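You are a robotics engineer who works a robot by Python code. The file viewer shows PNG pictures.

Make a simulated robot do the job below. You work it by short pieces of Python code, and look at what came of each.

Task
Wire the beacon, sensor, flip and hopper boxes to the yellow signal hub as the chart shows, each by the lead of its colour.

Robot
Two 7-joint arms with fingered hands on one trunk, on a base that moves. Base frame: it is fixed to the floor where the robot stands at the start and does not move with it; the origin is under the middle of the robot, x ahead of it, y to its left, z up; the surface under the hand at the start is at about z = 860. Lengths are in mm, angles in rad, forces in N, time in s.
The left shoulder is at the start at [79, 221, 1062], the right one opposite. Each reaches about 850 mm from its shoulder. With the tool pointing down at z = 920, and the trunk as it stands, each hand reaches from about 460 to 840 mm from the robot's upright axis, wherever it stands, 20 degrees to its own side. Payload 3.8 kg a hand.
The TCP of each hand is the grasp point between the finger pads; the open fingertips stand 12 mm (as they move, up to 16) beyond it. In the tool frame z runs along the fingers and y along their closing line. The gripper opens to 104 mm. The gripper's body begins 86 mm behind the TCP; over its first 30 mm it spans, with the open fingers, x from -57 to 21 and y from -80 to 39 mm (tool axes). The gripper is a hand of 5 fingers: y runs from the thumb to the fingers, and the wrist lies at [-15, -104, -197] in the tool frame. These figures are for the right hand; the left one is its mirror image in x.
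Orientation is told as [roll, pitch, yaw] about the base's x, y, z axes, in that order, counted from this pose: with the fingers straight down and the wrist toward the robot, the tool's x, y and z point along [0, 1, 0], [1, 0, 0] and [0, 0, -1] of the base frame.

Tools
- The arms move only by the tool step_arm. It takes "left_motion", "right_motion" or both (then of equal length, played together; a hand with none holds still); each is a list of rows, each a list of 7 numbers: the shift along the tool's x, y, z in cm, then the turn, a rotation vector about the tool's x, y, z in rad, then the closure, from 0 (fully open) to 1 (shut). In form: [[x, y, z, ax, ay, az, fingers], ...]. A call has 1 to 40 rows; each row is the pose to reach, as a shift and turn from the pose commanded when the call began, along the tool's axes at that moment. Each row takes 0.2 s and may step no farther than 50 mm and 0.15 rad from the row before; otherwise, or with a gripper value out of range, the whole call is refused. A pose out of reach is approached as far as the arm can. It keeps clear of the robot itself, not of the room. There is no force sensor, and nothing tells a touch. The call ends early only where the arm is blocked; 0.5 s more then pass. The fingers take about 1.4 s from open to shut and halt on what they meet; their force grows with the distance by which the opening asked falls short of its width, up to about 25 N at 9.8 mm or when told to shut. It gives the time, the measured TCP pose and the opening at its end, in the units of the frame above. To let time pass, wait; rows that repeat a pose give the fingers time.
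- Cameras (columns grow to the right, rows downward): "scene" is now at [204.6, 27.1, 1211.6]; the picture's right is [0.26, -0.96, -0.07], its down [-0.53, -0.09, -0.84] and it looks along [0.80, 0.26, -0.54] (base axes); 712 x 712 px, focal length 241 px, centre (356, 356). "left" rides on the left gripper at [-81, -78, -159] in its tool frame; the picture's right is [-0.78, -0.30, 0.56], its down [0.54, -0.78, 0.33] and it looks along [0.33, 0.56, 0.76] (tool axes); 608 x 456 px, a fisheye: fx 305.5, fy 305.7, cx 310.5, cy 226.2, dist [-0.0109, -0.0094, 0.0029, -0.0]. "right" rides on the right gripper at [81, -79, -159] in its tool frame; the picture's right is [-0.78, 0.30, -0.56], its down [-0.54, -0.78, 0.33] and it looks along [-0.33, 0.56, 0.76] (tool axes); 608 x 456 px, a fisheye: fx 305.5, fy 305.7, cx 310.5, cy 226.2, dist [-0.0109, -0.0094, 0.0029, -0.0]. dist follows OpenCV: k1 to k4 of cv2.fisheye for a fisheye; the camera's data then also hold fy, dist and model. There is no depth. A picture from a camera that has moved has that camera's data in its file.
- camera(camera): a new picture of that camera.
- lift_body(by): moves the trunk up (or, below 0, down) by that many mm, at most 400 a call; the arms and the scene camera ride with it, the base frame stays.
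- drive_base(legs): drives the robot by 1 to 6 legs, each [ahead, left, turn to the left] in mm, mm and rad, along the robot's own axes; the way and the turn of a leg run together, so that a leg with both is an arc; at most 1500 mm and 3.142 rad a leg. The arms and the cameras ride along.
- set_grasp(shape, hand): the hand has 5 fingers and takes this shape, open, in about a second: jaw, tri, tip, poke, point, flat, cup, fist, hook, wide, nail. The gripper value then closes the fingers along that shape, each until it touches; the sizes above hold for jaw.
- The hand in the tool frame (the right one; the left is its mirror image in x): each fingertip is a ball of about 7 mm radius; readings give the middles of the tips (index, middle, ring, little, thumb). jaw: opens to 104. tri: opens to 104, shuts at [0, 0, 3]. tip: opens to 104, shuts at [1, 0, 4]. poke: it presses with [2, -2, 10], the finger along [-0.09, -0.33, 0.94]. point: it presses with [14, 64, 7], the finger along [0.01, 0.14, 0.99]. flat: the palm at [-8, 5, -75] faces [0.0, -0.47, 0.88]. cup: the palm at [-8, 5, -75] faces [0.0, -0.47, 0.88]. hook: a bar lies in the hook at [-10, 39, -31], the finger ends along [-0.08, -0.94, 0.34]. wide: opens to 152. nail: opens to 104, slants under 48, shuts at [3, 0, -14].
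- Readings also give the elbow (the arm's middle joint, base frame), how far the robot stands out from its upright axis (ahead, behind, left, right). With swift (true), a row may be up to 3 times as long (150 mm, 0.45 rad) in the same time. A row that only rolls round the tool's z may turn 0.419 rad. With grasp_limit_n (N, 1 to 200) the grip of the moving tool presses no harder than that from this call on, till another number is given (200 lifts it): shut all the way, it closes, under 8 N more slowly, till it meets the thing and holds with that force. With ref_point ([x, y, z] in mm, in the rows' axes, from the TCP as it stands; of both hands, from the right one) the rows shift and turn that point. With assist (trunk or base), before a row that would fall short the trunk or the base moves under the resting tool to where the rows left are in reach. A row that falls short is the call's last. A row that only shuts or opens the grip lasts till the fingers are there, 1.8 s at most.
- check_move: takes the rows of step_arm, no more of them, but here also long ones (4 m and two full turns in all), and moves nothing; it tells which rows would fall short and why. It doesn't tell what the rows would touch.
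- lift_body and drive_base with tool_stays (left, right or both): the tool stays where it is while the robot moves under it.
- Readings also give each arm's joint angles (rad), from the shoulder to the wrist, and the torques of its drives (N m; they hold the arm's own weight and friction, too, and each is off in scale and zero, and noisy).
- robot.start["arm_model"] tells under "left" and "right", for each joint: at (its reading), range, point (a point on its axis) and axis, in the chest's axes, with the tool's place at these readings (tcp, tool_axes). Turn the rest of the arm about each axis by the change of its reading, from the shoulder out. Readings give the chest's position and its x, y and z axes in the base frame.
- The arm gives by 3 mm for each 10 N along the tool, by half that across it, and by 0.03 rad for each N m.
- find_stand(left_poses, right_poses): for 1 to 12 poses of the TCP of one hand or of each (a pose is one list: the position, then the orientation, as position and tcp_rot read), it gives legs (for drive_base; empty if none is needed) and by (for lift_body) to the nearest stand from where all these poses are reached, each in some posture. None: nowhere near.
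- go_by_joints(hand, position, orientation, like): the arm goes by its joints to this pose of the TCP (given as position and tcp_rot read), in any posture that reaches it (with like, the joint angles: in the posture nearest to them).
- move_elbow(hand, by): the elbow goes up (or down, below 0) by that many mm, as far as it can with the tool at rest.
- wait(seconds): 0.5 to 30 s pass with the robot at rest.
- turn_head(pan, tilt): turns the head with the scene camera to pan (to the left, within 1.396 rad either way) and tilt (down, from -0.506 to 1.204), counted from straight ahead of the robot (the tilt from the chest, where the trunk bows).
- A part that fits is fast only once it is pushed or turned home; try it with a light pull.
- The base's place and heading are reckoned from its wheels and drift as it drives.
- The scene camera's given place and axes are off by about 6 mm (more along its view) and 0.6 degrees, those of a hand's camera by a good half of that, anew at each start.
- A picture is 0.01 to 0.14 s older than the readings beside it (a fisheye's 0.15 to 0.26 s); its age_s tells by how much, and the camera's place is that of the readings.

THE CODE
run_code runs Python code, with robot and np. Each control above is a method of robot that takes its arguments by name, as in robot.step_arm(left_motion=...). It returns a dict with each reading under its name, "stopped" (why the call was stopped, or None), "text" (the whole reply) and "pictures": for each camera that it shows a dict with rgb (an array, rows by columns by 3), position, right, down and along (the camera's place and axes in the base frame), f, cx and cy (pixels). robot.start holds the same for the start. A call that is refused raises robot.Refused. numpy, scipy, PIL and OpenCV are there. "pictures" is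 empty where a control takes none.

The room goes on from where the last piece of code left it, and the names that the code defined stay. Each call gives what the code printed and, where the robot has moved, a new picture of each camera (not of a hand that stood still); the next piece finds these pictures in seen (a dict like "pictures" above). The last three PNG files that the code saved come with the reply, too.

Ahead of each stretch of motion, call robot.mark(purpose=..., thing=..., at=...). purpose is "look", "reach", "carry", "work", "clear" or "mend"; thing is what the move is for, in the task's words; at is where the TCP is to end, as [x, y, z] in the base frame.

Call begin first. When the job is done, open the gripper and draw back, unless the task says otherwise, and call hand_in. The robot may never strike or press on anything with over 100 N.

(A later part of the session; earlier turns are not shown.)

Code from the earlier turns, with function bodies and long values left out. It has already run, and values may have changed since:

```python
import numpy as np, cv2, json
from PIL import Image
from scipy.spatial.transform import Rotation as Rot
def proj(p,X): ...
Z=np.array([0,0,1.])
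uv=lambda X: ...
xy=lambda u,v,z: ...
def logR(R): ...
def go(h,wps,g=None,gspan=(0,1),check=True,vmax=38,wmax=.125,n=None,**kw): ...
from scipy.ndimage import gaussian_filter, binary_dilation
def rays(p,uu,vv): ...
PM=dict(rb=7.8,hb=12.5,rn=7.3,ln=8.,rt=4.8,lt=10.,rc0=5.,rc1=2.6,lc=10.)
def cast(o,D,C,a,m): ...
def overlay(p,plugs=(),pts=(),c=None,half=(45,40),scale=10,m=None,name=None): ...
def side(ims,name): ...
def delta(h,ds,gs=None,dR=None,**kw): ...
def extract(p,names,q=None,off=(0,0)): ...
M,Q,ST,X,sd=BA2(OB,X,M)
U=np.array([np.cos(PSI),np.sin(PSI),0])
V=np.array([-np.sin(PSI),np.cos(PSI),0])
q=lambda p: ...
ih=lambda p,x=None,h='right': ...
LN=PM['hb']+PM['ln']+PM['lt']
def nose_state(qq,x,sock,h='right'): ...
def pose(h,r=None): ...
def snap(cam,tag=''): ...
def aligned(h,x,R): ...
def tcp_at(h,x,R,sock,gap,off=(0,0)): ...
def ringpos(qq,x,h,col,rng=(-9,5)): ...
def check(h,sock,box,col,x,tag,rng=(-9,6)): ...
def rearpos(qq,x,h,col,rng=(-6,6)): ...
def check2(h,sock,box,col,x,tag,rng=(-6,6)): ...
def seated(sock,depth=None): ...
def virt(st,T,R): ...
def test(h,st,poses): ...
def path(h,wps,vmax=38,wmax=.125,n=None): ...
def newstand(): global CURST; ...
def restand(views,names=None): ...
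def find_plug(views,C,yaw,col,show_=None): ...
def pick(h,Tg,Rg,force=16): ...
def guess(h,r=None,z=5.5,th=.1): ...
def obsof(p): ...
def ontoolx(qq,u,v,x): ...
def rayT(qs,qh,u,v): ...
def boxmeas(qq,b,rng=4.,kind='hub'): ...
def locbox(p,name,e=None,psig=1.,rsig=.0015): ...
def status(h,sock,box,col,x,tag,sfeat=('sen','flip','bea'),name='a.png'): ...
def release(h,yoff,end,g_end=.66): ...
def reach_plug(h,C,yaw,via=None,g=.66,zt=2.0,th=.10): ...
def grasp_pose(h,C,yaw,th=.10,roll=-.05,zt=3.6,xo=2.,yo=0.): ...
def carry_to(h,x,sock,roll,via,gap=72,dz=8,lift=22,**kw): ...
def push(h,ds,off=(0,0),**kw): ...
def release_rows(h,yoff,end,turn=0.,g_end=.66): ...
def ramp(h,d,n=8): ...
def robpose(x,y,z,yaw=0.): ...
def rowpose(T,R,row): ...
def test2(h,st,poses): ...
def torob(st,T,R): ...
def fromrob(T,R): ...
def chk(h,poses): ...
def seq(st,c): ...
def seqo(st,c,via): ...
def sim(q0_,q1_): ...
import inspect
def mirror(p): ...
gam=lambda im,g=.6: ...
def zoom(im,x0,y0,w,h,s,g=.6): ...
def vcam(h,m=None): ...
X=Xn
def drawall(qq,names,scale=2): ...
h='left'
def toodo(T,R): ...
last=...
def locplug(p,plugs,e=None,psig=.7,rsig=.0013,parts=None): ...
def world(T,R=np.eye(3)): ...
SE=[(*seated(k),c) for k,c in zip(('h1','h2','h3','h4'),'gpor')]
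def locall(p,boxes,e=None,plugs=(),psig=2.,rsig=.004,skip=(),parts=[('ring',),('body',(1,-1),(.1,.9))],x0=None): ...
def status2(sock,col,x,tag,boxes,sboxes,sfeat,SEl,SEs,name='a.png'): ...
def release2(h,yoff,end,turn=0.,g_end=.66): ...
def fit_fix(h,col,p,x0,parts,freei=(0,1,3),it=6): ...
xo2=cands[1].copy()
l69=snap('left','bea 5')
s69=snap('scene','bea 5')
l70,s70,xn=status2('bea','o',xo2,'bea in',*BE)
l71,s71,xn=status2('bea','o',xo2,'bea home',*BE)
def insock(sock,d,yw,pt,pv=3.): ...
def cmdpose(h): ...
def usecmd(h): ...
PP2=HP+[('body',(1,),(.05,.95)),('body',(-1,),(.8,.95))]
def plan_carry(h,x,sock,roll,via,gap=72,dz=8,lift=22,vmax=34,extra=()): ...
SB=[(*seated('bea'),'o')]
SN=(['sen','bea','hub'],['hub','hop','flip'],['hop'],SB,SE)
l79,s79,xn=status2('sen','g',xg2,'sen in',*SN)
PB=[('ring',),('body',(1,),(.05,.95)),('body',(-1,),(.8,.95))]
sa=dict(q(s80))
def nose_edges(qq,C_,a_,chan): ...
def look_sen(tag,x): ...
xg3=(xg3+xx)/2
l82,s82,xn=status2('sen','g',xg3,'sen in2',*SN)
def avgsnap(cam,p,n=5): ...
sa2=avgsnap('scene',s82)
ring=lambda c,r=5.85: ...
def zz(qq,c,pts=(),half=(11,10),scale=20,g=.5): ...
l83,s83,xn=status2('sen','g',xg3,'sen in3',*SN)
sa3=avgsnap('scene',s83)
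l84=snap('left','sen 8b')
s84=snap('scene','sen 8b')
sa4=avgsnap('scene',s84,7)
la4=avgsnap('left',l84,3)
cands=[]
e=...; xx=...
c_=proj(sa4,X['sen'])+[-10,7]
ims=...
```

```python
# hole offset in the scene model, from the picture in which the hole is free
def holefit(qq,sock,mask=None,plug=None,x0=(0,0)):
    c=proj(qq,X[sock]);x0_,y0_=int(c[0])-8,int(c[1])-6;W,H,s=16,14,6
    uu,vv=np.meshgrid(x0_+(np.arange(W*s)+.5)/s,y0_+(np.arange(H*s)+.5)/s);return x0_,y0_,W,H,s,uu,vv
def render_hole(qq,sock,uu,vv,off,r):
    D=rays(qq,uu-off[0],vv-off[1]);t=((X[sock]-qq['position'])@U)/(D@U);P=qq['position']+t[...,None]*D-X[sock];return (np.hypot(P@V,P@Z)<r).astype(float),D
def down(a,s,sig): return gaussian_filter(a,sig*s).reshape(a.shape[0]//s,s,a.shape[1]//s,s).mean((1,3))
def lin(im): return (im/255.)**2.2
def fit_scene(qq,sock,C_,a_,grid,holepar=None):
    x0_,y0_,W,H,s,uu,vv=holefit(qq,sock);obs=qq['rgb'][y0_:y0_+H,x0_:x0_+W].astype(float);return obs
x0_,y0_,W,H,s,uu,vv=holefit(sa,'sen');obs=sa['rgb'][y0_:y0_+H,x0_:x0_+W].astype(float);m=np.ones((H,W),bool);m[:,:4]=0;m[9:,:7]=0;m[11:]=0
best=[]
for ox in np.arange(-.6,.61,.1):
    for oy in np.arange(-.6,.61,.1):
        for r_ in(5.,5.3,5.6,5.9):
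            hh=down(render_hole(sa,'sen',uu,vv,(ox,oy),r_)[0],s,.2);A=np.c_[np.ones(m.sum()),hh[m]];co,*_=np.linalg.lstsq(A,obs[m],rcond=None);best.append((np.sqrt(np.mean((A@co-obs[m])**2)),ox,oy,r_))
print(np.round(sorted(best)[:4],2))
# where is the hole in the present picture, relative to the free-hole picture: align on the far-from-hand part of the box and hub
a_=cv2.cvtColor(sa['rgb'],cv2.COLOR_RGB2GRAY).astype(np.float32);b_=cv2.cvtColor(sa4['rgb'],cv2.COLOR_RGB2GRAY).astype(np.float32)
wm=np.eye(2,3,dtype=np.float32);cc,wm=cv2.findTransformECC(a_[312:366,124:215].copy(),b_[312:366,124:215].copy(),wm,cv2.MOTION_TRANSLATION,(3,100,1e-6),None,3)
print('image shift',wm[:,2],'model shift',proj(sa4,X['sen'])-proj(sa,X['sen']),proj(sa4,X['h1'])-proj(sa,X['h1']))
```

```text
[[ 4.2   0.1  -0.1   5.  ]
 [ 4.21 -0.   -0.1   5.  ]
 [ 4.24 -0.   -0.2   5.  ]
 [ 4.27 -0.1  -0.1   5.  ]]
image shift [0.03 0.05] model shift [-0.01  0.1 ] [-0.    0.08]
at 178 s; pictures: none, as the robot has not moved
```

```python
def nosefit(qq,sock,C_,a_,off,dvs,dzs,du=0.):
    n0=C_+LN*a_;c=proj(qq,n0);x0_,y0_=int(c[0])-8,int(c[1])-7;W,H,s=17,15,5
    uu,vv=np.meshgrid(x0_+(np.arange(W*s)+.5)/s,y0_+(np.arange(H*s)+.5)/s);obs=qq['rgb'][y0_:y0_+H,x0_:x0_+W].astype(float)
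    hole,D=render_hole(qq,sock,uu,vv,off,5.1)
    t=proj(qq,n0)-proj(qq,n0-10*a_);L=np.linalg.norm(t);t/=L;nn=np.array([-t[1],t[0]])
    px,py=np.meshgrid(x0_+np.arange(W)+.5,y0_+np.arange(H)+.5);al=(px-c[0]-off[0])*t[0]+(py-c[1]-off[1])*t[1];la_=(px-c[0]-off[0])*nn[0]+(py-c[1]-off[1])*nn[1]
    m=(al>-6.3)&(al<6)&(la_>np.where(al>-1.2,-3.2,-.6))&(la_<6)
    out=np.zeros((len(dvs),len(dzs)))
    for i,dv in enumerate(dvs):
        for j,dz in enumerate(dzs):
            Cc=C_+xy(du,dv,dz);lab=cast(qq['position'],D,Cc,a_,PM);occ=lab>0 if lab.min()==0 else lab!=lab[0,-1]
            cc=proj(qq,Cc+LN*a_)+off;l_=(uu-cc[0])*nn[0]+(vv-cc[1])*nn[1];nose=occ&(lab==lab[int((cc[1]-y0_)*s),int((cc[0]-x0_)*s)])
            B=[np.ones_like(hole)*~occ,((vv-c[1])/6)*~occ,hole*~occ]+[nose*np.exp(-.5*((l_-k)/.8)**2) for k in(-2.4,-1.2,0,1.2,2.4)]+[(occ&~nose)*np.exp(-.5*((l_-k)/1.3)**2) for k in(-1,1.2,3.4)]
            A=np.stack([down(b.astype(float),s,.25)[m] for b in B],1);co,*_=np.linalg.lstsq(A,obs[m],rcond=None);out[i,j]=np.sqrt(np.mean((A@co-obs[m])**2))
    return out
C_,a_=ih(l84,cands[2],h);n_=uv(C_+LN*a_-X['sen']);dvs=np.arange(-3.5,2.1,.5);dzs=np.arange(-3,3.1,.5)
o=nosefit(sa4,'sen',C_,a_,(.09,-.16),dvs-n_[1],dzs-n_[2],.3)
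np.set_printoptions(linewidth=200);print('z:   ',dzs)
for v_,r_ in zip(dvs,o): print(v_,r_.round(1))
```

```text
z:    [-3.  -2.5 -2.  -1.5 -1.  -0.5  0.   0.5  1.   1.5  2.   2.5  3. ]
-3.5 [11.   9.9  9.5  9.5  9.5  9.7 10.2 10.8 11.4 12.  12.6 13.1 13.5]
-3.0 [10.4  9.6  9.3  9.2  9.   9.2  9.7 10.4 11.  11.4 12.1 12.7 13.2]
-2.5 [10.   9.4  9.1  8.8  8.7  8.8  9.4 10.  10.6 11.1 11.7 12.3 12.7]
-2.0 [ 9.8  9.4  9.   8.5  8.3  8.5  9.   9.6 10.2 10.9 11.4 11.9 12.2]
-1.5 [ 9.9  9.4  8.8  8.3  8.2  8.4  8.9  9.4 10.  10.5 11.1 11.6 11.9]
-1.0 [ 9.9  9.4  8.8  8.3  8.3  8.6  9.   9.5 10.  10.5 10.9 11.3 11.7]
-0.5 [10.1  9.5  8.8  8.5  8.7  9.   9.2  9.7 10.1 10.5 10.9 11.2 11.6]
0.0 [10.2  9.5  8.9  8.8  9.   9.3  9.6 10.  10.3 10.8 11.  11.2 11.4]
0.5 [10.4  9.8  9.3  9.2  9.5  9.8 10.1 10.4 10.7 11.  11.2 11.3 11.6]
1.0 [10.6 10.1  9.8  9.8 10.1 10.3 10.6 10.9 11.2 11.2 11.3 11.6 11.8]
1.5 [10.9 10.4 10.2 10.3 10.6 10.9 11.1 11.3 11.5 11.6 11.8 12.  12.3]
2.0 [11.2 10.9 10.7 10.9 11.1 11.4 11.4 11.6 11.7 11.9 12.1 12.4 12.7]
at 178 s; pictures: none, as the robot has not moved
```

```python
best=None
for dx in(1.3,2.1,2.6):
    o=fit_fix(h,'g',l84,np.r_[dx,-2.8,5.6,-.04,.13],PP2)
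    if best is None or o[1]<best[1]: best=o
xg4=best[0];print(xg4.round(3),best[1]);nose_state(q(l84),xg4,'sen',h)
Ri=aligned(h,xg4,pose(h)[1]);Ri=Rot.from_euler('z',.015).as_matrix()@Ri;print(logR(Ri@pose(h)[1].T))
go(h,[(tcp_at(h,xg4,Ri,'sen',5.5,(0,0.1)),Ri)],vmax=10,wmax=.06)
def look2(tag,x):
    p=snap('left',tag);s=snap('scene',tag)
    locall(p,['sen','bea','hub'],None,SB,psig=2.5,rsig=.003);locall(s,['hub','hop','flip'],extract(s,['hop'],q=q(s)),SE,psig=1.,rsig=.002)
    sav=avgsnap('scene',s,6)
    xx,e,rr,nm=fit_fix(h,'g',p,x,[('nut',(1,-1)),('ring',),('body',(1,),(.05,.95)),('body',(-1,),(.8,.95))]);print(xx.round(3),e)
    nose_state(q(p),x,'sen',h);nose_state(q(p),xx,'sen',h)
    b_=cv2.cvtColor(sav['rgb'],cv2.COLOR_RGB2GRAY).astype(np.float32);a0=cv2.cvtColor(sa['rgb'],cv2.COLOR_RGB2GRAY).astype(np.float32)
    wm=np.eye(2,3,dtype=np.float32);cc,wm=cv2.findTransformECC(a0[312:366,128:215].copy(),b_[312:366,128:215].copy(),wm,cv2.MOTION_TRANSLATION,(3,100,1e-6),None,3)
    off=np.array([.05,-.12])+wm[:,2]-(proj(sav,X['sen'])-proj(sa,X['sen']));print('off',off)
    C_,a_=ih(p,xx,h);n_=uv(C_+LN*a_-X['sen']);dvs=np.arange(-2.5,2.6,.5);dzs=np.arange(-2.5,2.6,.5);o=nosefit(sav,'sen',C_,a_,off,dvs-n_[1],dzs-n_[2])
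    print('z:   ',dzs)
    for v_,r_ in zip(dvs,o): print(v_,r_.round(1))
    side([gam(overlay(q(p),[ih(p,xx,h)],half=(50,40),scale=5),.7),gam(overlay(sav,[ih(p,xx,h)],pts=[X['sen']],c=proj(sav,X['sen'])+[-8,6],half=(15,13),scale=15),.5),gam(overlay(sav,c=proj(sav,X['sen'])+[-8,6],half=(15,13),scale=15),.5)],'a.png')
    return p,s,xx
l85,s85,xx=look2('sen 5c',xg4)
```

```text
[ 1.91 -2.56  5.6  -0.06  0.13] 0.7780355672068424
nose-socket (u,v,z) [-7.47 -1.9  -0.93] axis [0.997, -0.064, 0.034]
[-0.01  0.03  0.08]
t 178.7 stopped None left [662.8, 665.3, 910.2] [-0.129, -0.001, 2.031] w 6.6 tips [[-9.1, 8.8, 3.7], [8.8, 10.9, 4.2], [1.2, -13.7, 3.1]] q [2.107, 1.442, -1.765, 1.459, 0.941, -1.768, 1.881] elbow [349.5, 493.8, 1072.4]
locall [1.79 0.31 0.36] [ 0.01  0.03 -0.06] sd [0.29 0.27 0.29] [0.1  0.11 0.04] pts []
   sen {'ft': (7, 0.4), 'bt': (12, 0.1), 'lt': (5, -0.4), 'fr': (12, -0.2), 'br': (12, -0.6)}
   bea {'ft': (12, -0.1), 'bt': (6, 0.1), 'lt': (3, -0.4), 'fr': (7, 0.1), 'br': (6, 0.3)}
   hub {'bt': (1, 0.5), 'fl': (10, -0.6), 'bl': (4, -0.6)}
sen 5c scene {'hop': [0.0, 0.3]}
locall [0.37 0.23 0.4 ] [-0.05 -0.02 -0.01] sd [0.76 0.63 0.77] [0.06 0.08 0.07] pts [-0.05  0.01]
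   hub {'bt': (12, -0.1), 'lt': (12, -0.2), 'fl': (2, 0.4), 'br': (12, -0.1)}
   hop {'bt': (12, -0.0), 'rt': (12, 0.1), 'lt': (12, 0.0), 'fr': (12, 0.1), 'fl': (12, 0.0)}
   flip {'bt': (6, -0.2), 'lt': (10, 0.2), 'fl': (7, -0.2), 'br': (9, -0.1)}
[ 1.91 -2.4   5.6  -0.06  0.13] 0.9279137810190337
nose-socket (u,v,z) [-6.27  0.78 -0.07] axis [1.0, 0.015, -0.002]
nose-socket (u,v,z) [-6.28  0.88 -0.08] axis [1.0, 0.013, -0.002]
off [ 0.1  -0.18]
z:    [-2.5 -2.  -1.5 -1.  -0.5  0.   0.5  1.   1.5  2.   2.5]
-2.5 [17.  16.2 15.6 15.2 15.  14.9 14.9 15.  15.2 15.5 15.7]
-2.0 [16.3 15.6 15.1 14.7 14.5 14.4 14.5 14.6 14.8 15.1 15.3]
-1.5 [15.5 14.9 14.6 14.2 14.  14.  14.  14.2 14.5 14.7 14.9]
-1.0 [14.9 14.4 14.  13.8 13.6 13.5 13.6 13.8 14.1 14.3 14.5]
-0.5 [14.3 13.9 13.6 13.3 13.2 13.2 13.3 13.6 13.8 14.  14.2]
0.0 [13.7 13.3 13.1 12.9 12.9 13.  13.2 13.4 13.7 13.8 13.9]
0.5 [13.1 12.9 12.8 12.6 12.7 12.9 13.1 13.3 13.5 13.6 13.7]
1.0 [12.6 12.4 12.4 12.4 12.6 12.9 13.1 13.2 13.3 13.5 13.7]
1.5 [12.  11.9 12.  12.2 12.5 12.8 13.1 13.2 13.3 13.4 13.5]
2.0 [11.5 11.6 11.7 12.  12.4 12.7 13.  13.1 13.2 13.4 13.4]
2.5 [11.1 11.2 11.4 11.8 12.2 12.5 12.8 12.9 13.1 13.2 13.2]
at 185 s; pictures: scene, left, a.png
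```

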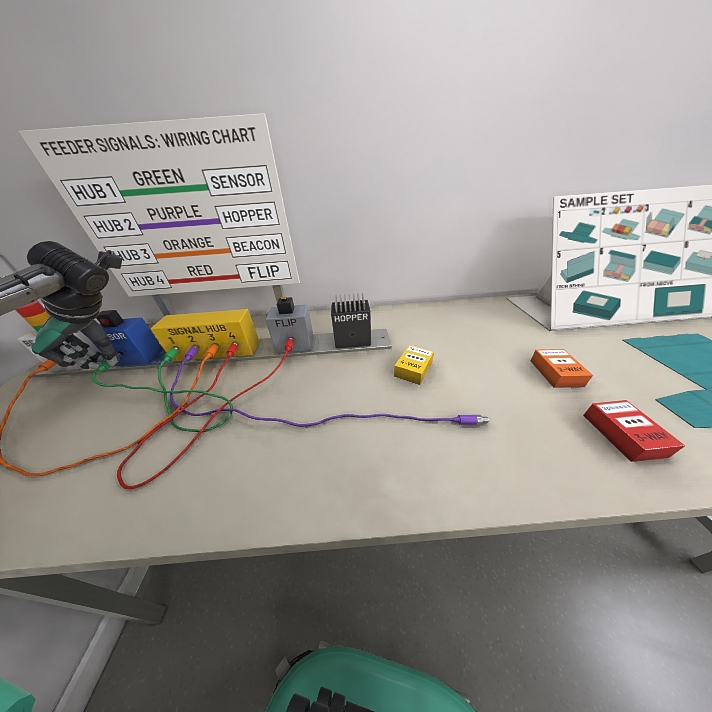

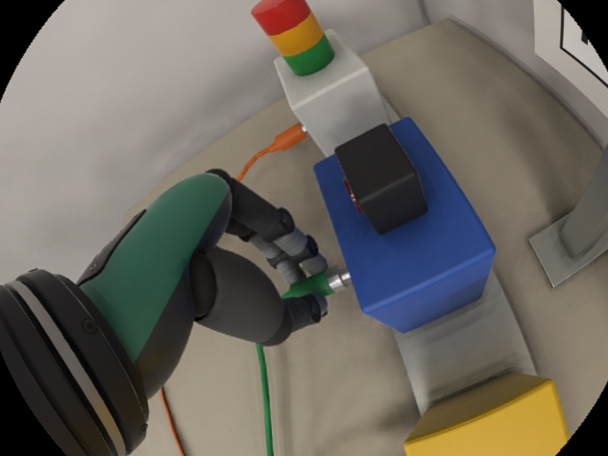

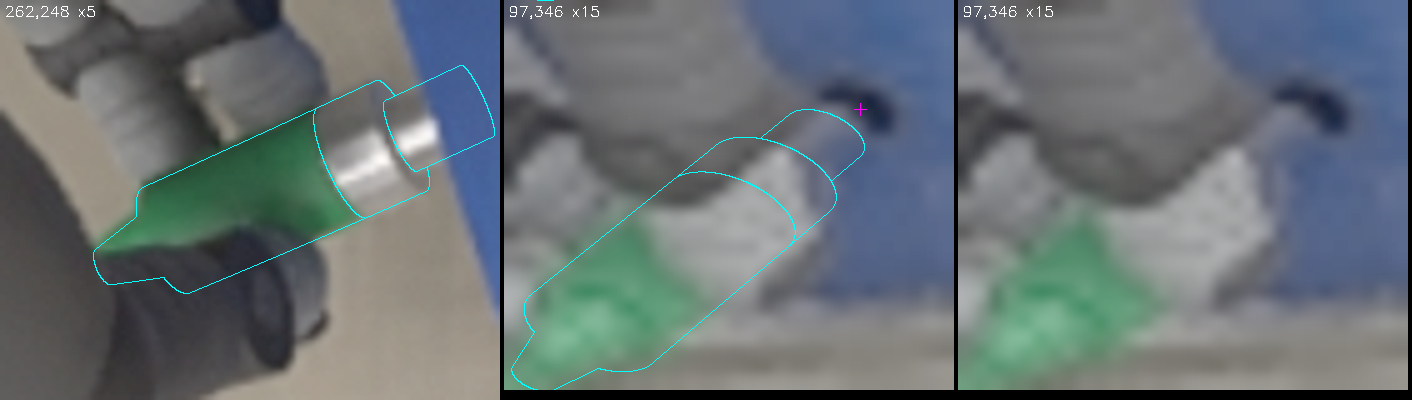

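```python
src=inspect.getsource(nosefit).replace('def nosefit','def nosefit2').replace("m=(al>-6.3)&(al<6)&(la_>np.where(al>-1.2,-3.2,-.6))&(la_<6)","m=(al<6.5)&(la_<5)&(((al>.4)&(la_>-3.2))|((al>-1.6)&(la_>-1.2)))")
exec(src)
sav=avgsnap('scene',s85,6);dvs=np.arange(-2.5,2.6,.5);dzs=np.arange(-2.5,2.6,.5)
for nm,qq,sock,pl,off in(('now',sav,'sen',ih(l85,xx,h),(.1,-.18)),('before',sa4,'sen',ih(l84,xg4,h),(.09,-.16)),('beacon',q(s69),'bea',ih(l69,xo2,h),(-.1,-.1))):
    C_,a_=pl;n_=uv(C_+LN*a_-X[sock]);o=nosefit2(qq,sock,C_,a_,off,dvs-n_[1],dzs-n_[2]);i,j=np.unravel_index(o.argmin(),o.shape)
    print(nm,'hand',n_,'best',dvs[i],dzs[j],o.min().round(1));print('  best z per v',[(float(v_),float(dzs[r_.argmin()]),float(r_.min().round(1))) for v_,r_ in zip(dvs,o)])
```

```text
now hand [-6.28  0.88 -0.08] best -0.5 0.5 3.9
  best z per v [(-2.5, -1.5, 4.6), (-2.0, -1.0, 4.3), (-1.5, -0.5, 4.2), (-1.0, 0.0, 4.0), (-0.5, 0.5, 3.9), (0.0, 0.5, 4.0), (0.5, 1.0, 4.3), (1.0, 1.5, 4.7), (1.5, 2.0, 5.2), (2.0, 2.5, 5.9), (2.5, 2.5, 6.4)]
before hand [-7.47 -1.9  -0.93] best -2.5 -1.0 3.0
  best z per v [(-2.5, -1.0, 3.0), (-2.0, -0.5, 3.1), (-1.5, 1.0, 3.1), (-1.0, 1.0, 3.5), (-0.5, 0.5, 4.2), (0.0, 1.0, 4.7), (0.5, 1.0, 5.2), (1.0, 1.5, 5.7), (1.5, 1.0, 6.3), (2.0, 1.5, 6.3), (2.5, 1.5, 5.6)]
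beacon hand [-6.17  0.26  0.25] best 0.0 2.0 8.6
  best z per v [(-2.5, -2.5, 9.7), (-2.0, -2.5, 9.4), (-1.5, -2.0, 9.1), (-1.0, -1.0, 9.0), (-0.5, 0.5, 9.0), (0.0, 2.0, 8.6), (0.5, 2.5, 8.7), (1.0, 1.5, 8.9), (1.5, 2.0, 9.0), (2.0, 2.0, 9.1), (2.5, 2.0, 9.2)]
at 186 s; pictures: none, as the robot has not moved
```

```python
robot.mark(purpose='work',thing='green lead plug into the sensor box socket',at=[float(a) for a in toodo(X['sen']-20*U,np.eye(3))[0]])
xg4=(xg4+xx)/2;print('rear0',rearpos(q(l85),xg4,h,'g'),'ring0',ringpos(q(l85),xg4,h,'g',(-3,3)),last['left_joint torques'])
delta(h,[xy(*d) for d in((2,-.5,-.3),(4.5,-.5,-.3),(6.5,-.5,-.3),(8.3,-.6,-.3),(9.6,-.7,-.3),(9.8,-.7,-.3))])
l86,s86,xn=status2('sen','g',xg4,'sen in4',*SN)
xx,e,rr,nm=fit_fix(h,'g',l86,xn,PB);print(xx.round(3),e);nose_state(q(l86),xx,'sen',h)
sa5=avgsnap('scene',s86,3);Image.fromarray(np.hstack([zz(sa5,proj(sa5,X['sen'])+[-3,3],pts=ring(X['sen']) if k else ()) for k in(0,1)])).save('b.png')
```

```text
rear0 0.10000000000012932 ring0 -0.10000000000002096 [10.2, -4.92, 7.56, 0.45, -0.73, -0.01, 0.04]
t 187.0 stopped None left [670.6, 666.9, 910.6] [-0.129, -0.001, 2.032] w 4.9 tips [[-7.3, 9.1, 5.2], [8.8, 10.9, 4.2], [1.2, -14.9, 2.7]] q [2.096, 1.408, -1.763, 1.415, 0.944, -1.754, 1.878] elbow [361.8, 491.1, 1075.1]
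locall [ 1.62  2.37 -0.87] [ 0.05  0.05 -0.16] sd [0.32 0.31 0.33] [0.11 0.13 0.05] pts []
   sen {'ft': (1, 0.5), 'bt': (12, 0.1), 'lt': (5, -0.2), 'fr': (11, -0.1), 'br': (12, -0.5)}
   bea {'ft': (12, 0.0), 'bt': (5, 0.2), 'lt': (3, -0.5), 'fr': (9, 0.0), 'br': (4, 0.4)}
   hub {'bt': (1, 0.6), 'fl': (5, -1.1), 'bl': (2, -0.5)}
sen in4 scene {'hop': [0.0, 0.3]}
locall [0.51 0.21 0.29] [-0.04 -0.01 -0.01] sd [0.78 0.64 0.75] [0.06 0.08 0.07] pts [-0.05  0.03]
   hub {'bt': (12, -0.1), 'lt': (12, -0.2), 'fl': (2, 0.4), 'br': (12, -0.0)}
   hop {'bt': (12, 0.0), 'rt': (12, 0.1), 'lt': (12, 0.2), 'fr': (12, 0.1), 'fl': (12, 0.0)}
   flip {'bt': (6, -0.1), 'lt': (9, -0.1), 'fl': (6, -0.2), 'br': (10, -0.1)}
slide in hand: rear 0.6 ring -0.25
nose-socket (u,v,z) [ 1.8   1.04 -1.02] axis [1.0, 0.014, -0.005]
tool-socket [-29.58   3.14   4.94] torques [10.87, -5.51, 8.33, 0.85, -0.59, 0.55, 0.14]
[ 2.03 -2.92  5.68 -0.06  0.13] 0.3749920838932753
nose-socket (u,v,z) [ 1.12  0.41 -1.11] axis [1.0, 0.008, -0.005]
at 187 s; pictures: scene, left, a.png, b.png
```

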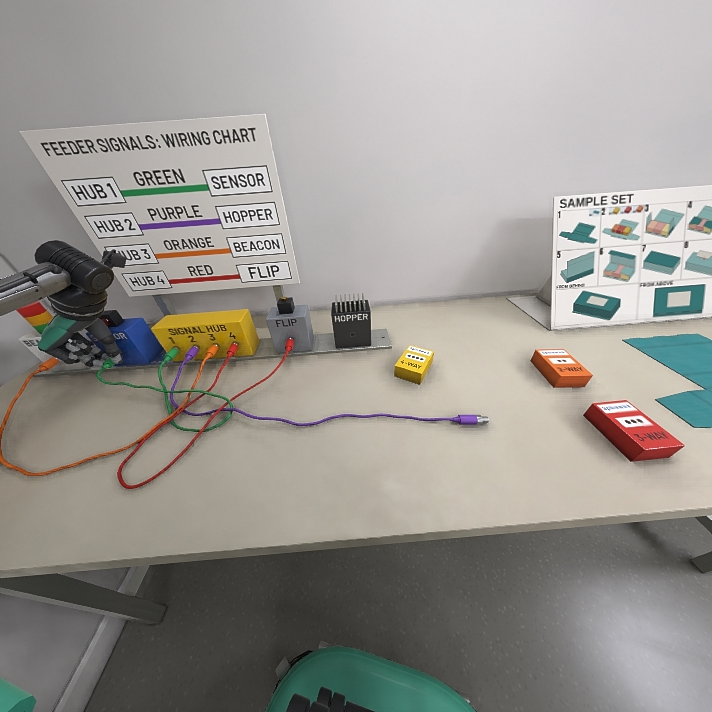

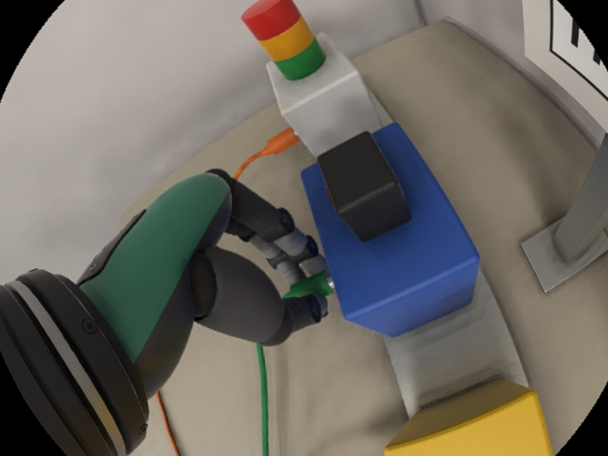

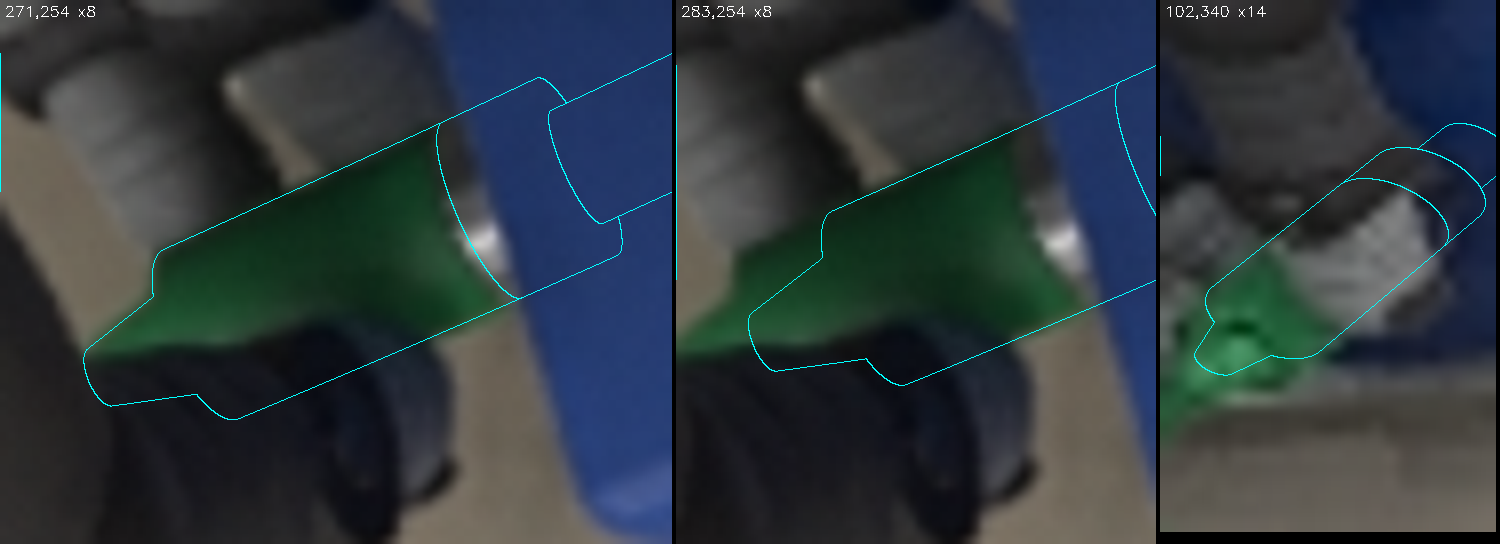

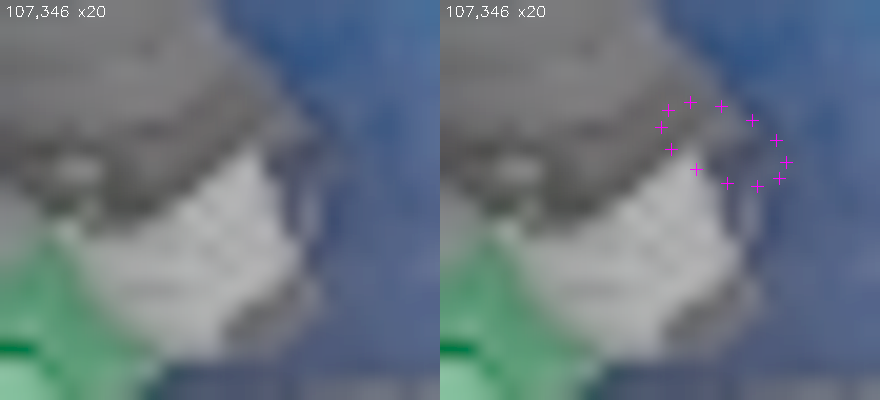

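```python
delta(h,[xy(*d) for d in((2.5,-.5,.1),(5,-1,.2),(7.3,-1.4,.2),(8.7,-1.6,.2),(9,-1.6,.2))],grasp_limit_n=20)
l87,s87,xn=status2('sen','g',xg4,'sen in5',*SN)
```

```text
t 188.2 stopped None left [673.5, 669.7, 910.9] [-0.122, -0.002, 2.038] w 5.2 tips [[-9.4, 8.0, 3.5], [8.5, 10.7, 4.5], [2.2, -13.5, 2.7]] q [2.086, 1.381, -1.763, 1.374, 0.949, -1.749, 1.871] elbow [370.7, 491.0, 1078.1]
locall [ 2.76  1.33 -0.64] [-0.03  0.06 -0.17] sd [0.32 0.32 0.34] [0.12 0.13 0.04] pts []
   sen {'bt': (12, 0.1), 'lt': (5, -0.0), 'fr': (9, -0.3), 'br': (12, -0.6)}
   bea {'ft': (12, 0.0), 'bt': (6, -0.1), 'lt': (1, -0.4), 'fr': (8, 0.1), 'br': (6, 1.0)}
   hub {'bt': (1, 0.6), 'fl': (8, -0.9), 'bl': (4, -0.4)}
sen in5 scene {'hop': [-0.1, 0.2]}
locall [0.36 0.25 0.37] [-0.04 -0.01 -0.02] sd [0.76 0.64 0.76] [0.06 0.08 0.07] pts [0.06 0.02]
   hub {'bt': (12, -0.1), 'lt': (12, -0.2), 'fl': (2, 0.4), 'br': (12, -0.0)}
   hop {'bt': (12, 0.0), 'rt': (12, 0.1), 'lt': (12, 0.2), 'fr': (12, 0.1), 'fl': (12, 0.1)}
   flip {'bt': (6, -0.1), 'lt': (10, -0.1), 'fl': (6, -0.2), 'br': (10, -0.1)}
slide in hand: rear -0.35 ring -1.5
nose-socket (u,v,z) [ 6.28  1.89 -1.09] axis [1.0, 0.02, -0.009]
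tool-socket [-24.13   3.8    4.99] torques [13.1, -9.11, 9.11, 2.51, -0.6, 2.64, 0.31]
at 188 s; pictures: scene, left, a.png
```

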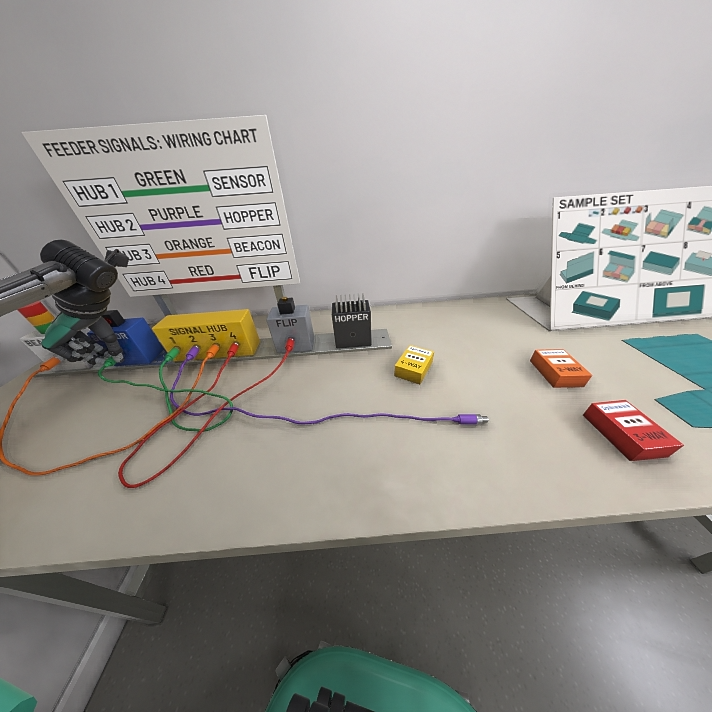

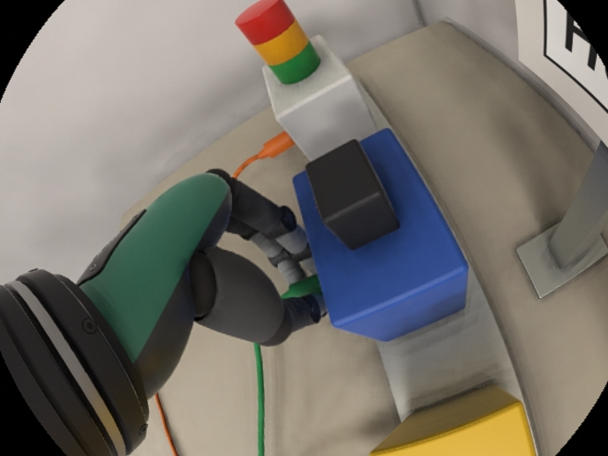

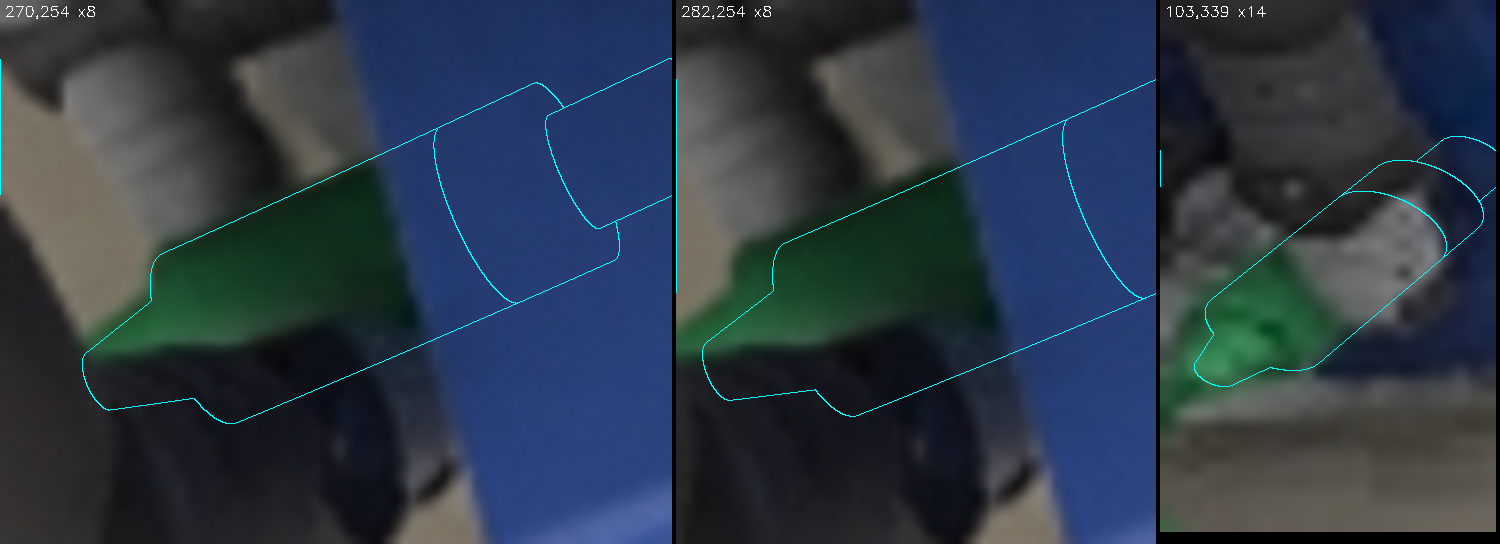

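```python
delta(h,[xy(*d) for d in((2,-.8,.2),(4.2,-1.3,.3),(6,-1.5,.3),(7,-1.5,.3),(7.3,-1.5,.3))],grasp_limit_n=20)
l88,s88,xn=status2('sen','g',xg4,'sen home',*SN)
```

```text
t 189.3 stopped None left [679.7, 671.3, 910.9] [-0.12, -0.001, 2.043] w 5.1 tips [[-11.3, 7.8, 3.8], [7.6, 11.5, 3.8], [3.0, -14.0, 3.1]] q [2.1, 1.353, -1.785, 1.337, 0.96, -1.742, 1.866] elbow [372.3, 489.0, 1078.6]
locall [1.17 0.23 0.71] [ 0.03 -0.06 -0.32] sd [0.3  0.33 0.34] [0.12 0.12 0.04] pts []
   sen {'bt': (12, -0.0), 'lt': (5, -0.1), 'fr': (7, -0.2), 'br': (12, -0.3)}
   bea {'ft': (12, 0.0), 'bt': (5, -0.2), 'lt': (3, -0.4), 'fr': (6, 0.1), 'br': (5, 1.4)}
   hub {'bt': (1, 0.8), 'fl': (6, -0.9), 'bl': (5, -0.3)}
sen home scene {'hop': [-0.0, 0.2]}
locall [0.48 0.17 0.32] [-0.03 -0.01 -0.02] sd [0.78 0.64 0.75] [0.06 0.08 0.07] pts [-0.01  0.1 ]
   hub {'bt': (12, -0.1), 'lt': (12, -0.2), 'fl': (2, 0.4), 'br': (12, -0.1)}
   hop {'bt': (12, -0.0), 'rt': (12, 0.1), 'lt': (12, 0.2), 'fr': (12, 0.1), 'fl': (12, -0.0)}
   flip {'bt': (7, -0.1), 'lt': (9, -0.0), 'fl': (7, -0.2), 'br': (9, -0.1)}
slide in hand: rear -1.0 ring -2.85
nose-socket (u,v,z) [10.35  0.92 -0.8 ] axis [1.0, 0.021, -0.012]
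tool-socket [-19.4    2.83   5.36] torques [13.95, -10.67, 10.28, 1.93, -1.05, 3.74, 0.52]
at 189 s; pictures: scene, left, a.png
```

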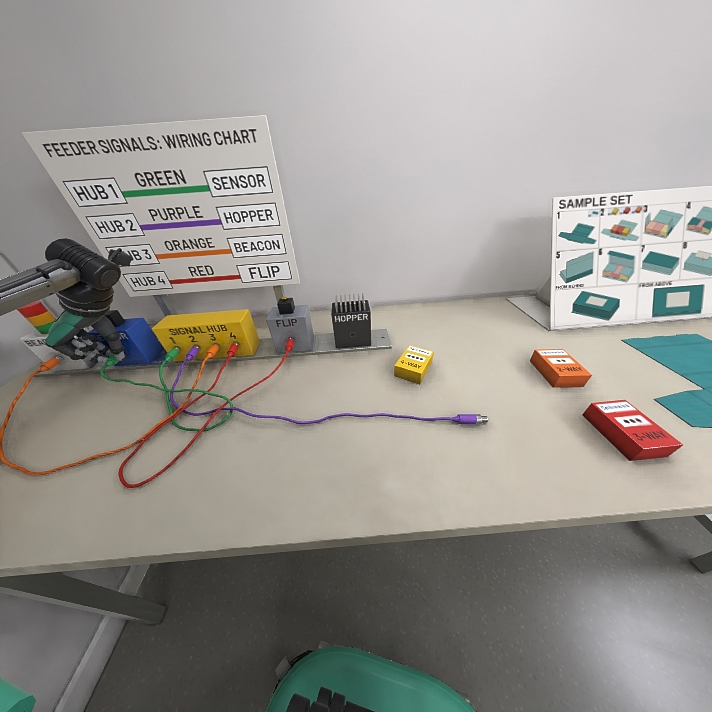

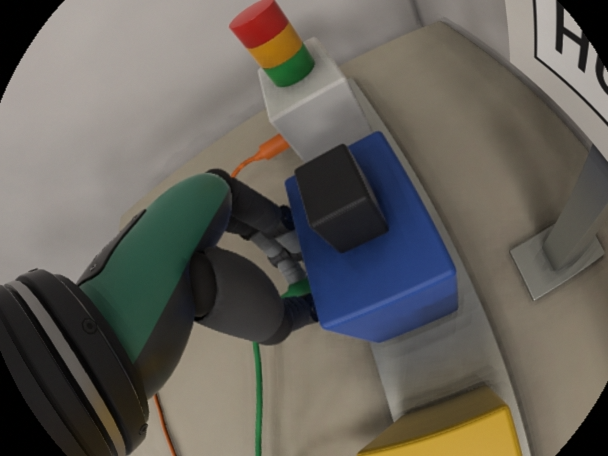

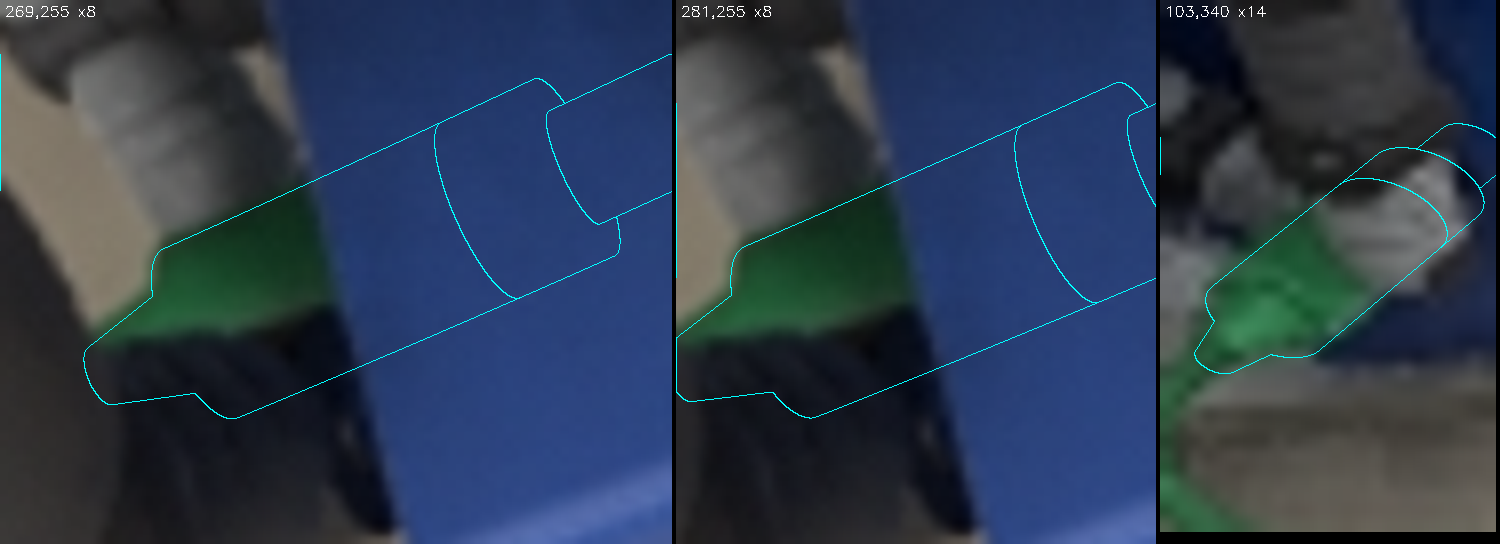

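```python
delta(h,[xy(*d) for d in((1.2,-.4,0),(2,-.6,0),(2.1,-.6,0))],grasp_limit_n=22)
l89,s89,xn=status2('sen','g',xg4,'sen home2',*SN)
```

```text
t 190.3 stopped None left [683.1, 670.6, 911.8] [-0.122, -0.005, 2.043] w 5.2 tips [[-9.9, 8.9, 4.6], [8.4, 11.0, 3.0], [4.4, -12.1, 3.5]] q [2.096, 1.346, -1.784, 1.328, 0.958, -1.738, 1.869] elbow [377.2, 489.6, 1078.9]
locall [2.61 1.7  0.19] [ 0.06  0.04 -0.11] sd [0.3  0.37 0.37] [0.12 0.12 0.05] pts []
   sen {'bt': (12, -0.0), 'lt': (4, -0.1), 'fr': (7, -0.0), 'br': (12, -0.2)}
   bea {'ft': (12, 0.1), 'bt': (5, -0.3), 'lt': (3, -0.4), 'fr': (6, 0.1), 'br': (6, 1.3)}
   hub {'bt': (1, 0.7), 'fl': (1, -1.2), 'bl': (3, 0.1)}
sen home2 scene {'hop': [-0.0, 0.1]}
locall [0.42 0.37 0.3 ] [-0.04 -0.01 -0.03] sd [0.77 0.66 0.75] [0.06 0.08 0.08] pts [0.   0.15]
   hub {'bt': (12, -0.1), 'lt': (12, -0.2), 'fl': (2, 0.4), 'br': (12, -0.0)}
   hop {'bt': (12, 0.0), 'rt': (12, 0.1), 'lt': (12, 0.2), 'fr': (12, 0.1), 'fl': (12, 0.0)}
   flip {'bt': (6, -0.1), 'lt': (9, -0.1), 'fl': (7, -0.2), 'br': (10, -0.0)}
slide in hand: rear -4.7 ring -6.7
nose-socket (u,v,z) [10.38  0.6  -0.65] axis [1.0, 0.024, -0.011]
tool-socket [-15.69   2.49   5.44] torques [12.93, -10.1, 9.67, 2.6, -0.43, 3.22, 0.37]
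at 190 s; pictures: scene, a.png
```

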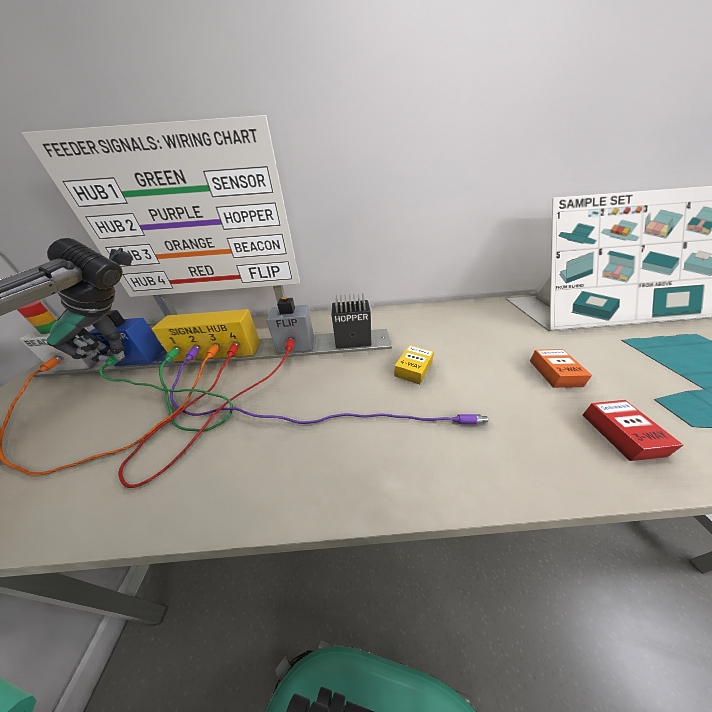

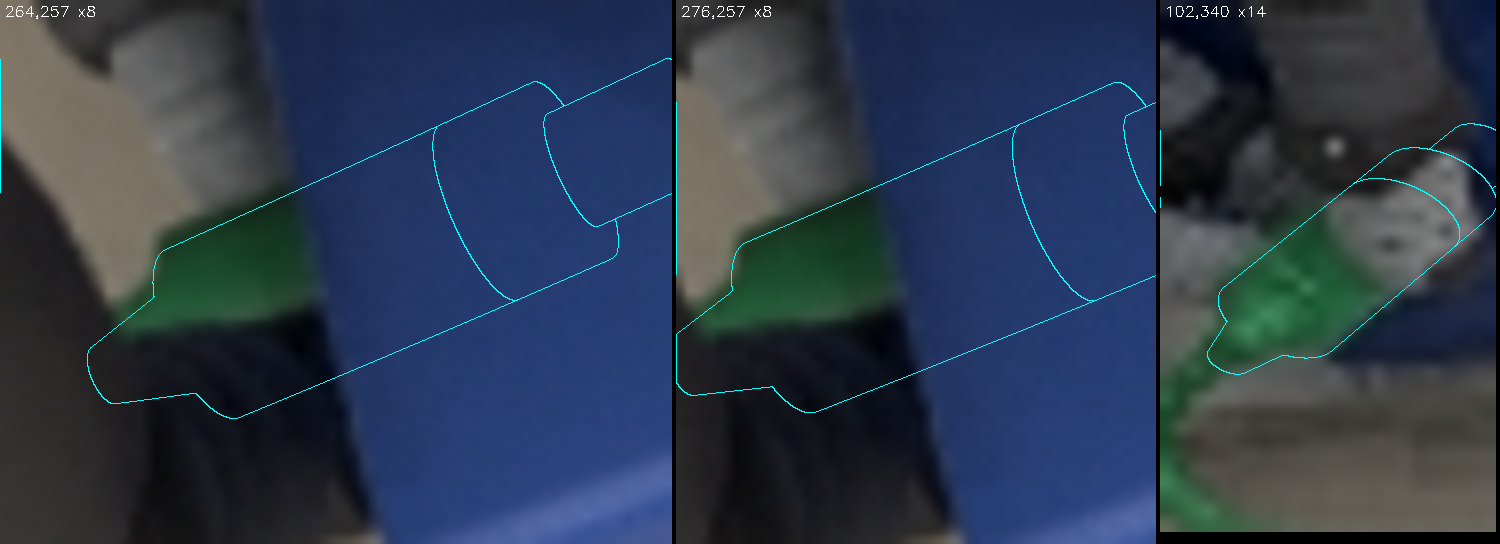

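```python
robot.mark(purpose='work',thing='green lead plug in the sensor box, light pull check',at=[float(a) for a in toodo(X['sen']-24*U,np.eye(3))[0]])
delta(h,[xy(a,b,0) for a,b in((-3.3,1),(-6.7,2),(-9.6,2.9),(-11.4,3.4),(-11.8,3.5))],grasp_limit_n=4)
l90,s90,xn=status2('sen','g',xg4,'sen pull',*SN)
```

```text
t 191.8 stopped None left [678.3, 669.4, 911.1] [-0.131, -0.002, 2.028] w 7.0 tips [[-10.3, 9.4, 5.1], [9.6, 10.2, 3.7], [2.3, -15.4, 2.9]] q [2.1, 1.382, -1.773, 1.379, 0.949, -1.74, 1.871] elbow [366.3, 490.0, 1079.8]
locall [1.67 0.14 1.66] [ 0.02  0.05 -0.32] sd [0.31 0.33 0.37] [0.12 0.13 0.04] pts []
   sen {'bt': (12, 0.0), 'lt': (4, -0.1), 'fr': (8, -0.1), 'br': (12, -0.3)}
   bea {'ft': (12, 0.1), 'bt': (5, -0.2), 'lt': (1, -0.4), 'fr': (7, 0.2), 'br': (7, 1.4)}
   hub {'bt': (2, 0.9), 'fl': (3, -1.3), 'bl': (4, -0.3)}
sen pull scene {'hop': [-0.1, 0.3]}
locall [0.46 0.15 0.29] [-0.03 -0.01 -0.01] sd [0.77 0.63 0.74] [0.06 0.08 0.07] pts [ 0.02 -0.  ]
   hub {'bt': (12, -0.1), 'lt': (12, -0.2), 'fl': (2, 0.4), 'br': (12, 0.0)}
   hop {'bt': (12, 0.0), 'rt': (12, 0.1), 'lt': (12, 0.0), 'fr': (12, 0.0), 'fl': (12, 0.0)}
   flip {'bt': (6, -0.1), 'lt': (10, 0.0), 'fl': (7, -0.1), 'br': (10, -0.1)}
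slide in hand: rear -0.35 ring 0.05
nose-socket (u,v,z) [10.66 -0.31 -0.6 ] axis [1.0, 0.01, -0.002]
tool-socket [-19.78   1.93   5.27] torques [10.52, -4.54, 6.46, 0.29, -0.37, -0.6, -0.04]
at 192 s; pictures: scene, left, a.png
```

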